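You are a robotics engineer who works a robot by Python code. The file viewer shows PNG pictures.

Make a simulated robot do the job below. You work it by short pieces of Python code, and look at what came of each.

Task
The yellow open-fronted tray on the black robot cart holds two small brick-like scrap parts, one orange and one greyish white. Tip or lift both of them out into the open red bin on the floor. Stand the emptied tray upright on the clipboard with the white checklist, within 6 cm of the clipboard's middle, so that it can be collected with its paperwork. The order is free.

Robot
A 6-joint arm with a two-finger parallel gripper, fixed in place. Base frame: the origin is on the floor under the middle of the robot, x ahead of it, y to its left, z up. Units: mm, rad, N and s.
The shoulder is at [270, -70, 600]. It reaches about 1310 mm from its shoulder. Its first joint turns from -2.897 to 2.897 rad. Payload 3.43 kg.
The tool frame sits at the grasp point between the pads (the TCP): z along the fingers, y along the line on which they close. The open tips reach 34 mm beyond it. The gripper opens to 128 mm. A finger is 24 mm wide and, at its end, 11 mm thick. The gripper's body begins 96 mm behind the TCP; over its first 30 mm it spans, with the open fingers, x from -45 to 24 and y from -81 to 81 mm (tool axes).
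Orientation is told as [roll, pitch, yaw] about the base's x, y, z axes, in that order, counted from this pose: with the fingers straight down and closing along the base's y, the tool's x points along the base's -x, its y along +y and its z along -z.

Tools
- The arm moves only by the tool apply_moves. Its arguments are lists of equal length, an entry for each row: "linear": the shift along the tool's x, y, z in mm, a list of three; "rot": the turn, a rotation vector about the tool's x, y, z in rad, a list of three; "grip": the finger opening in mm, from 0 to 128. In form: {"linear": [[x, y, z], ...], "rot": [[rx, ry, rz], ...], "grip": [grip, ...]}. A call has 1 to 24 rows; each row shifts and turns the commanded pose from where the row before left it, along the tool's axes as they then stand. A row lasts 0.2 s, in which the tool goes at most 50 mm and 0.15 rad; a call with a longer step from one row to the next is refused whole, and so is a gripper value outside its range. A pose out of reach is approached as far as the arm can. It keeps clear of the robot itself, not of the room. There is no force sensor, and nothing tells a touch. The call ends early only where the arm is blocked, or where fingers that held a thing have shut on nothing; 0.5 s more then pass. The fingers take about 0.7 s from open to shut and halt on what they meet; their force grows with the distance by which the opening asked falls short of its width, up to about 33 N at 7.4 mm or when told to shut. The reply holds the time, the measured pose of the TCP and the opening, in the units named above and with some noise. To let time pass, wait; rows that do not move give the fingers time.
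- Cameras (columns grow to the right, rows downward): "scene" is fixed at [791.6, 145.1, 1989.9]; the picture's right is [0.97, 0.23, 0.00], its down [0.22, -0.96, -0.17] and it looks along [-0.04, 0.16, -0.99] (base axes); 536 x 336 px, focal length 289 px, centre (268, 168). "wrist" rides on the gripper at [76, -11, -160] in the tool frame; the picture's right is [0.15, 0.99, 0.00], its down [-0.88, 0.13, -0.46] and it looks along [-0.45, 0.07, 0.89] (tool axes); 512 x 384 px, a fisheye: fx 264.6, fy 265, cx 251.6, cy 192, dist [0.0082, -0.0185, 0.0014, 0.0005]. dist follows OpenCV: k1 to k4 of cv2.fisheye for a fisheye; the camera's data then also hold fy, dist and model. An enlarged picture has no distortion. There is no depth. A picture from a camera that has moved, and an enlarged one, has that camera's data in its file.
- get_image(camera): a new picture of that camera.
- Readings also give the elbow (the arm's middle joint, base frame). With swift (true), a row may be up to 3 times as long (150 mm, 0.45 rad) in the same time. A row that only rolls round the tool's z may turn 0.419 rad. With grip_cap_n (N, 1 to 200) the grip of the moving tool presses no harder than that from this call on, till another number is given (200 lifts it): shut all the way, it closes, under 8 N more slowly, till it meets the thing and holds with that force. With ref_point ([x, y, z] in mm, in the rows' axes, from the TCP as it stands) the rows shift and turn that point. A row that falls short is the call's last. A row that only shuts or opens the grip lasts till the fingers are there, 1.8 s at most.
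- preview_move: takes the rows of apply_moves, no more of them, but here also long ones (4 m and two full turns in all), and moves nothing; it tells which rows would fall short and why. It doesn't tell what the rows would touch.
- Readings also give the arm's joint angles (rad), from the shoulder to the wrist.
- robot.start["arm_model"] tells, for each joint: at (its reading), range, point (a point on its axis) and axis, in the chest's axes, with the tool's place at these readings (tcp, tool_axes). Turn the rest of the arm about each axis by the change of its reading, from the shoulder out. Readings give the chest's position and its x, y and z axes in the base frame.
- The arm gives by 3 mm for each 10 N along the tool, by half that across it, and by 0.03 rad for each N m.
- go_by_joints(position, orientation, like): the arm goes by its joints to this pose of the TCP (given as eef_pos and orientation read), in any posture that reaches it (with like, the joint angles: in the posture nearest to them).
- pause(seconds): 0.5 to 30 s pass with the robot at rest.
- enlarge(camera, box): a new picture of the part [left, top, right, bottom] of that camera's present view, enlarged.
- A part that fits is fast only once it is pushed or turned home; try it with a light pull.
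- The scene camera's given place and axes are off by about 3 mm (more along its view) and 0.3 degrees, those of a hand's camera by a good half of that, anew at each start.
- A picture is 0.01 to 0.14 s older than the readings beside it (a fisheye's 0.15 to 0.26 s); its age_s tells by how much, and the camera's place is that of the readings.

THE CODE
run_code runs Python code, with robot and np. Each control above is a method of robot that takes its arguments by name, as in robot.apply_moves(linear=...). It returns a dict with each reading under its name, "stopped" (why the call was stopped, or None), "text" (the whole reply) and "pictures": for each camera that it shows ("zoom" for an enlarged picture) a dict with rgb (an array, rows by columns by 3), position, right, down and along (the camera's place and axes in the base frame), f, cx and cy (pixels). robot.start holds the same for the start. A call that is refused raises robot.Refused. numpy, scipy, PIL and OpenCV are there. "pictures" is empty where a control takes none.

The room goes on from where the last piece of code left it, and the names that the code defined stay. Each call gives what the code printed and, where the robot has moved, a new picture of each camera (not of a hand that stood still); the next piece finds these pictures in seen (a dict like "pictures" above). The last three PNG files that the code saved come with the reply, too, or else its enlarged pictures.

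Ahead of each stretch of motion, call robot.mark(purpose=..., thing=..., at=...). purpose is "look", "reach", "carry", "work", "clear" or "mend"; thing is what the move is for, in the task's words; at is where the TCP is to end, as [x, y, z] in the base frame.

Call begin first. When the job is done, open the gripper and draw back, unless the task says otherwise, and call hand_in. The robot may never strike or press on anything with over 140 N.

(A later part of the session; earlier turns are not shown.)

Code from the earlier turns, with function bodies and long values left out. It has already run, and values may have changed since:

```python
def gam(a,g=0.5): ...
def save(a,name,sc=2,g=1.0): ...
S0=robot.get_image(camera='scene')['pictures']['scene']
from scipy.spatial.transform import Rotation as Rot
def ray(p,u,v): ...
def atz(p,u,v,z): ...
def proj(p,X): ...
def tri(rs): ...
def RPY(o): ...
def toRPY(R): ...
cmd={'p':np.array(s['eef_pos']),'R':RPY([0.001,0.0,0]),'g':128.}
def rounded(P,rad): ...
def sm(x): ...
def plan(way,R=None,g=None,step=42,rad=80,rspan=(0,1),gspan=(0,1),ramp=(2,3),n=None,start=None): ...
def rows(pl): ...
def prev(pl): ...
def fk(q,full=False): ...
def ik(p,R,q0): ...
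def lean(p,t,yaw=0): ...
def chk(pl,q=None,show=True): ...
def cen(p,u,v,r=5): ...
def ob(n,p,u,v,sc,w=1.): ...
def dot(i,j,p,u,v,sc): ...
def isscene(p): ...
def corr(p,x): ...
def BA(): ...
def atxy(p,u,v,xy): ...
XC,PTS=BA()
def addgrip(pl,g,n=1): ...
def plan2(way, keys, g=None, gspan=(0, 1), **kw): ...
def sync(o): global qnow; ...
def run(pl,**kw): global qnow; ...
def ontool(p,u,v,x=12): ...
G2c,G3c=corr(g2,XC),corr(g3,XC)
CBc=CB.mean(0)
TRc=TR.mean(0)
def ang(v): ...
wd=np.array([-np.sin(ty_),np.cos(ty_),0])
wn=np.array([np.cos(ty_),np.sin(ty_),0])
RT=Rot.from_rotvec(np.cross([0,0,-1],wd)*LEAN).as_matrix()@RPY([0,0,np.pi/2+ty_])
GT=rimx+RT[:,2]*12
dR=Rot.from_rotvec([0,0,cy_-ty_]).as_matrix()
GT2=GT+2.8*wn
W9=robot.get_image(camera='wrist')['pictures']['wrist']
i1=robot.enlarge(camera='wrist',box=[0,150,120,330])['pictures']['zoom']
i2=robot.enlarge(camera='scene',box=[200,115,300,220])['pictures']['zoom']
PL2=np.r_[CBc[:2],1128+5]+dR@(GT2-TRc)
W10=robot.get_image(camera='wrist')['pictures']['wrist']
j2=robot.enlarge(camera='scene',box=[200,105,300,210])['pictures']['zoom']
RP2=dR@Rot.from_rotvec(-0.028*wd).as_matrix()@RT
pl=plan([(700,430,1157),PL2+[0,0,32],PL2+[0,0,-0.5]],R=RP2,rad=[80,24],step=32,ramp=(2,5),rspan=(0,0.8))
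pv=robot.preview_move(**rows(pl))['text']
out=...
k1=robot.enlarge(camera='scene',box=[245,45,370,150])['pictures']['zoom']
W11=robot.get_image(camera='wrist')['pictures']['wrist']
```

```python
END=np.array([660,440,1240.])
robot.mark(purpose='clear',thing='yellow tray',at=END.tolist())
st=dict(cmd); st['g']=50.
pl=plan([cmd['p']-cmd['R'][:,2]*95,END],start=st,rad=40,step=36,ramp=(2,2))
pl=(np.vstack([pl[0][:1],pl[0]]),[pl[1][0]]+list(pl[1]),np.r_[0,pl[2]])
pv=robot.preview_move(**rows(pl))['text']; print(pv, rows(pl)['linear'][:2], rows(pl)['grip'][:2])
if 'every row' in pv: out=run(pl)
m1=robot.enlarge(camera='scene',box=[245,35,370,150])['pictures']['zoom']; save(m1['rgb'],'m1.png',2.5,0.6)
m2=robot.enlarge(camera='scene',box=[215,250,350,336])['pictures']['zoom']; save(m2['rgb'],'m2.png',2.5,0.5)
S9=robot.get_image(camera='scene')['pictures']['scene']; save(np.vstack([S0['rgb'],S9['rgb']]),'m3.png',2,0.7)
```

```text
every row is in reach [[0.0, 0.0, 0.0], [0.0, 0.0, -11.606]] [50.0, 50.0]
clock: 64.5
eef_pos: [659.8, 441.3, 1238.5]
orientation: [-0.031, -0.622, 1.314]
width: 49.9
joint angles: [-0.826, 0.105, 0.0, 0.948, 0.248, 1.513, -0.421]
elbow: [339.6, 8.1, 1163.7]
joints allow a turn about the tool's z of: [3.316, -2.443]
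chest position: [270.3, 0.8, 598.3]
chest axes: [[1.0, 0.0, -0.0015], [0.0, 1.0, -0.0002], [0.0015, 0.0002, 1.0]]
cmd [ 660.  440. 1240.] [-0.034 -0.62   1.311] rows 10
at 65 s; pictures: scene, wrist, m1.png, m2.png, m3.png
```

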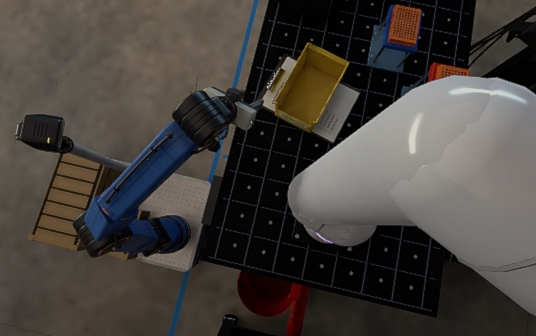

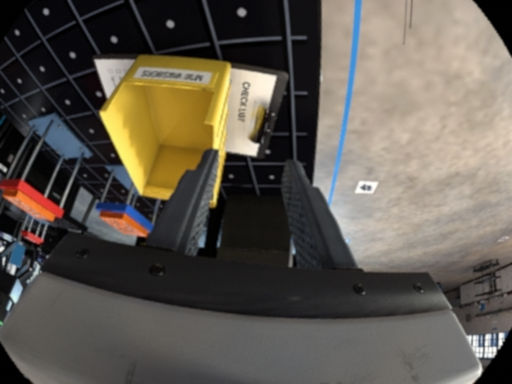

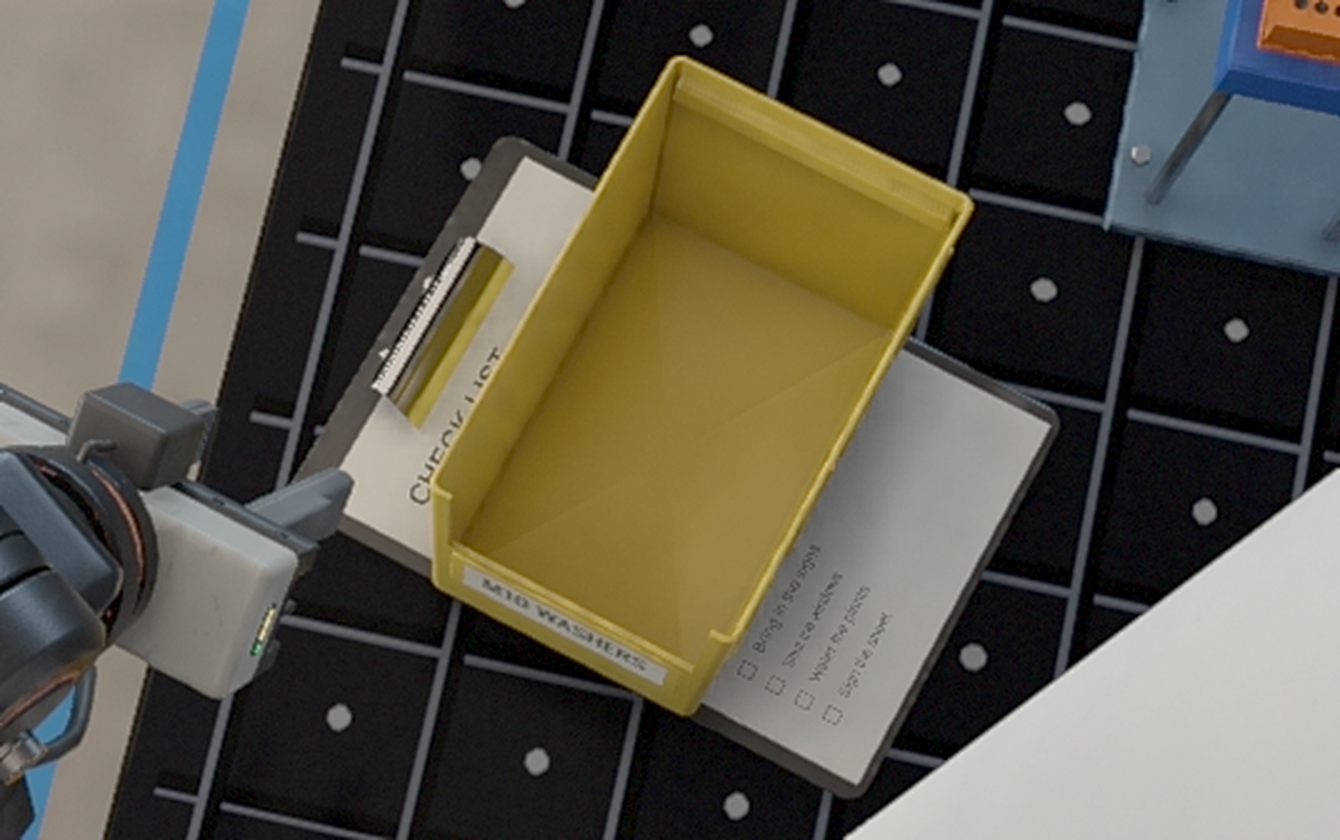

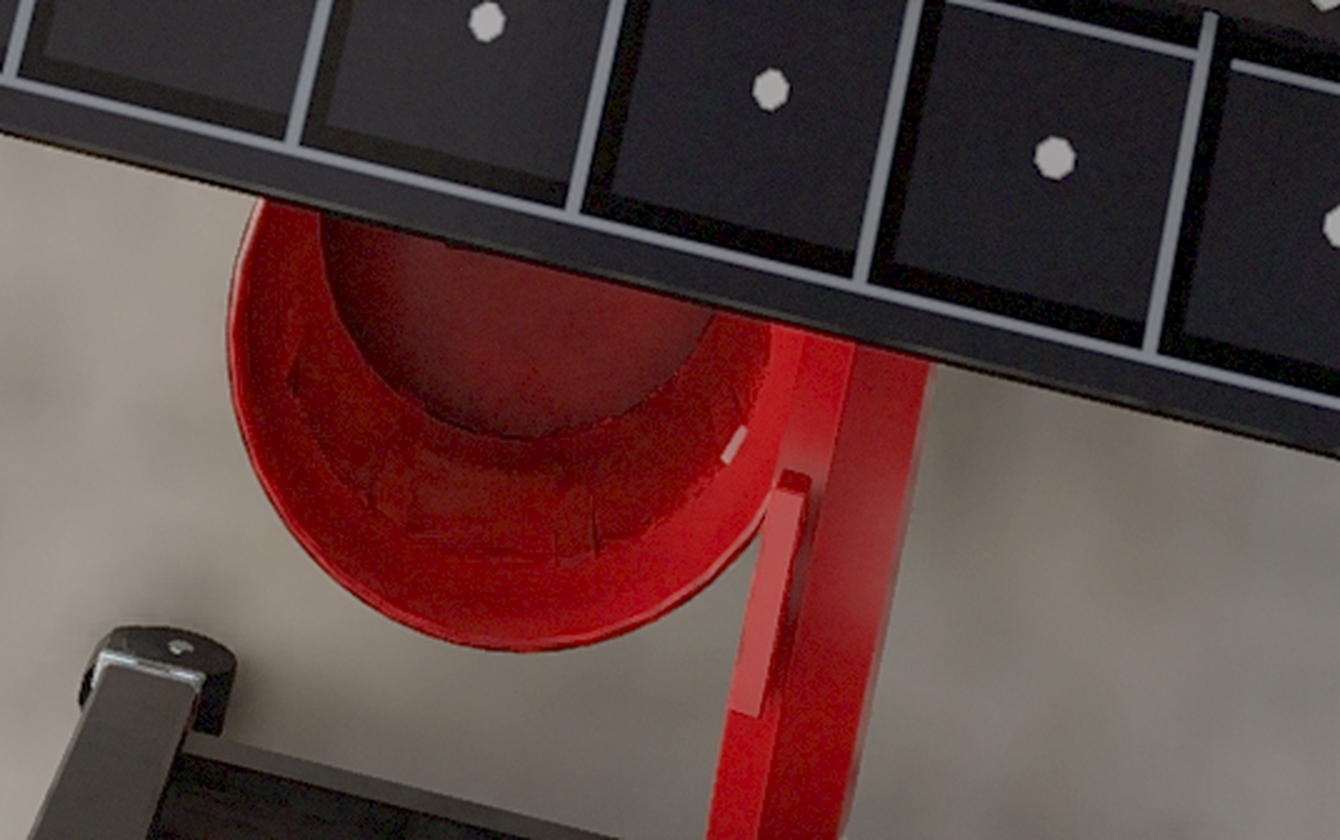

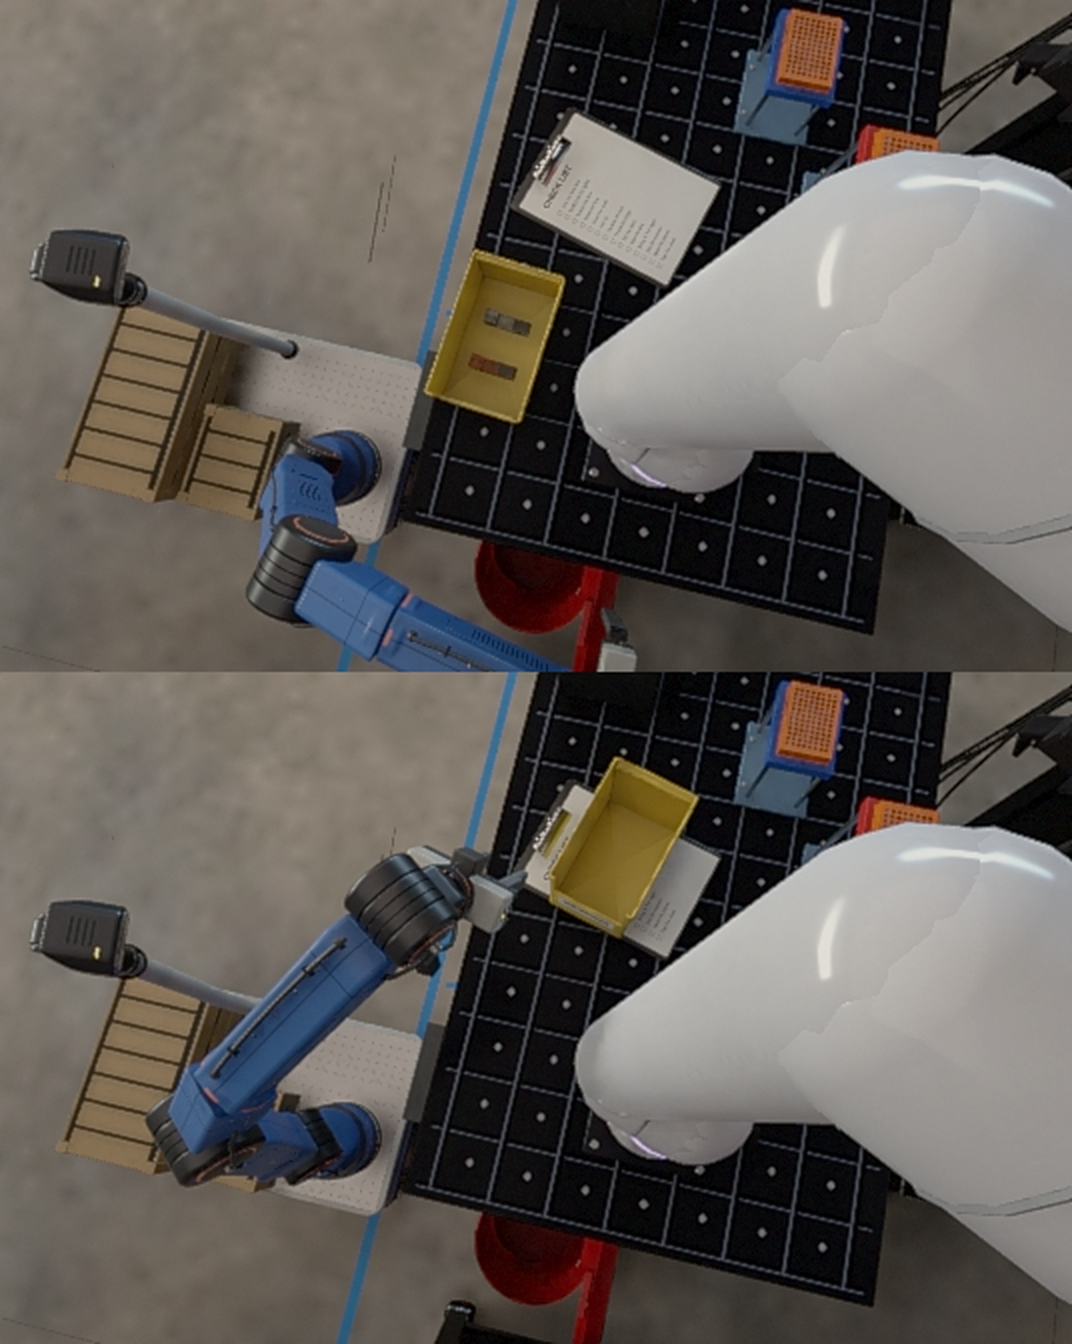

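```python
M1=corr(m1,XC)
T2=np.array([atz(M1,u/2.5,v/2.5,1132) for u,v in [(675,52),(977,203),(735,646),(431,487)]])
print(T2.mean(0),CBc,np.linalg.norm(T2.mean(0)[:2]-CBc[:2]))
print('paper corners now',[atz(M1,u/2.5,v/2.5,1009).round(1) for u,v in [(524,157),(1051,424),(856,785)]])
print('before',[atz(G3c,u/2.5,v/2.5,1009).round(1) for u,v in [(499,56),(1118,370),(890,792)]])
```

```text
[ 824.047  589.163 1132.   ] [ 826.351  589.059 1009.   ] 2.3063072420642996
paper corners now [array([ 719.6,  729.9, 1009. ]), array([1004.6,  647.9, 1009. ]), array([ 945.5,  445.7, 1009. ])]
before [array([ 719.7,  729.8, 1009. ]), array([1005. ,  647.6, 1009. ]), array([ 946.1,  446.1, 1009. ])]
at 65 s; pictures: none, as the robot has not moved
```

Request:
hand_in()

```text
Handed in.
```

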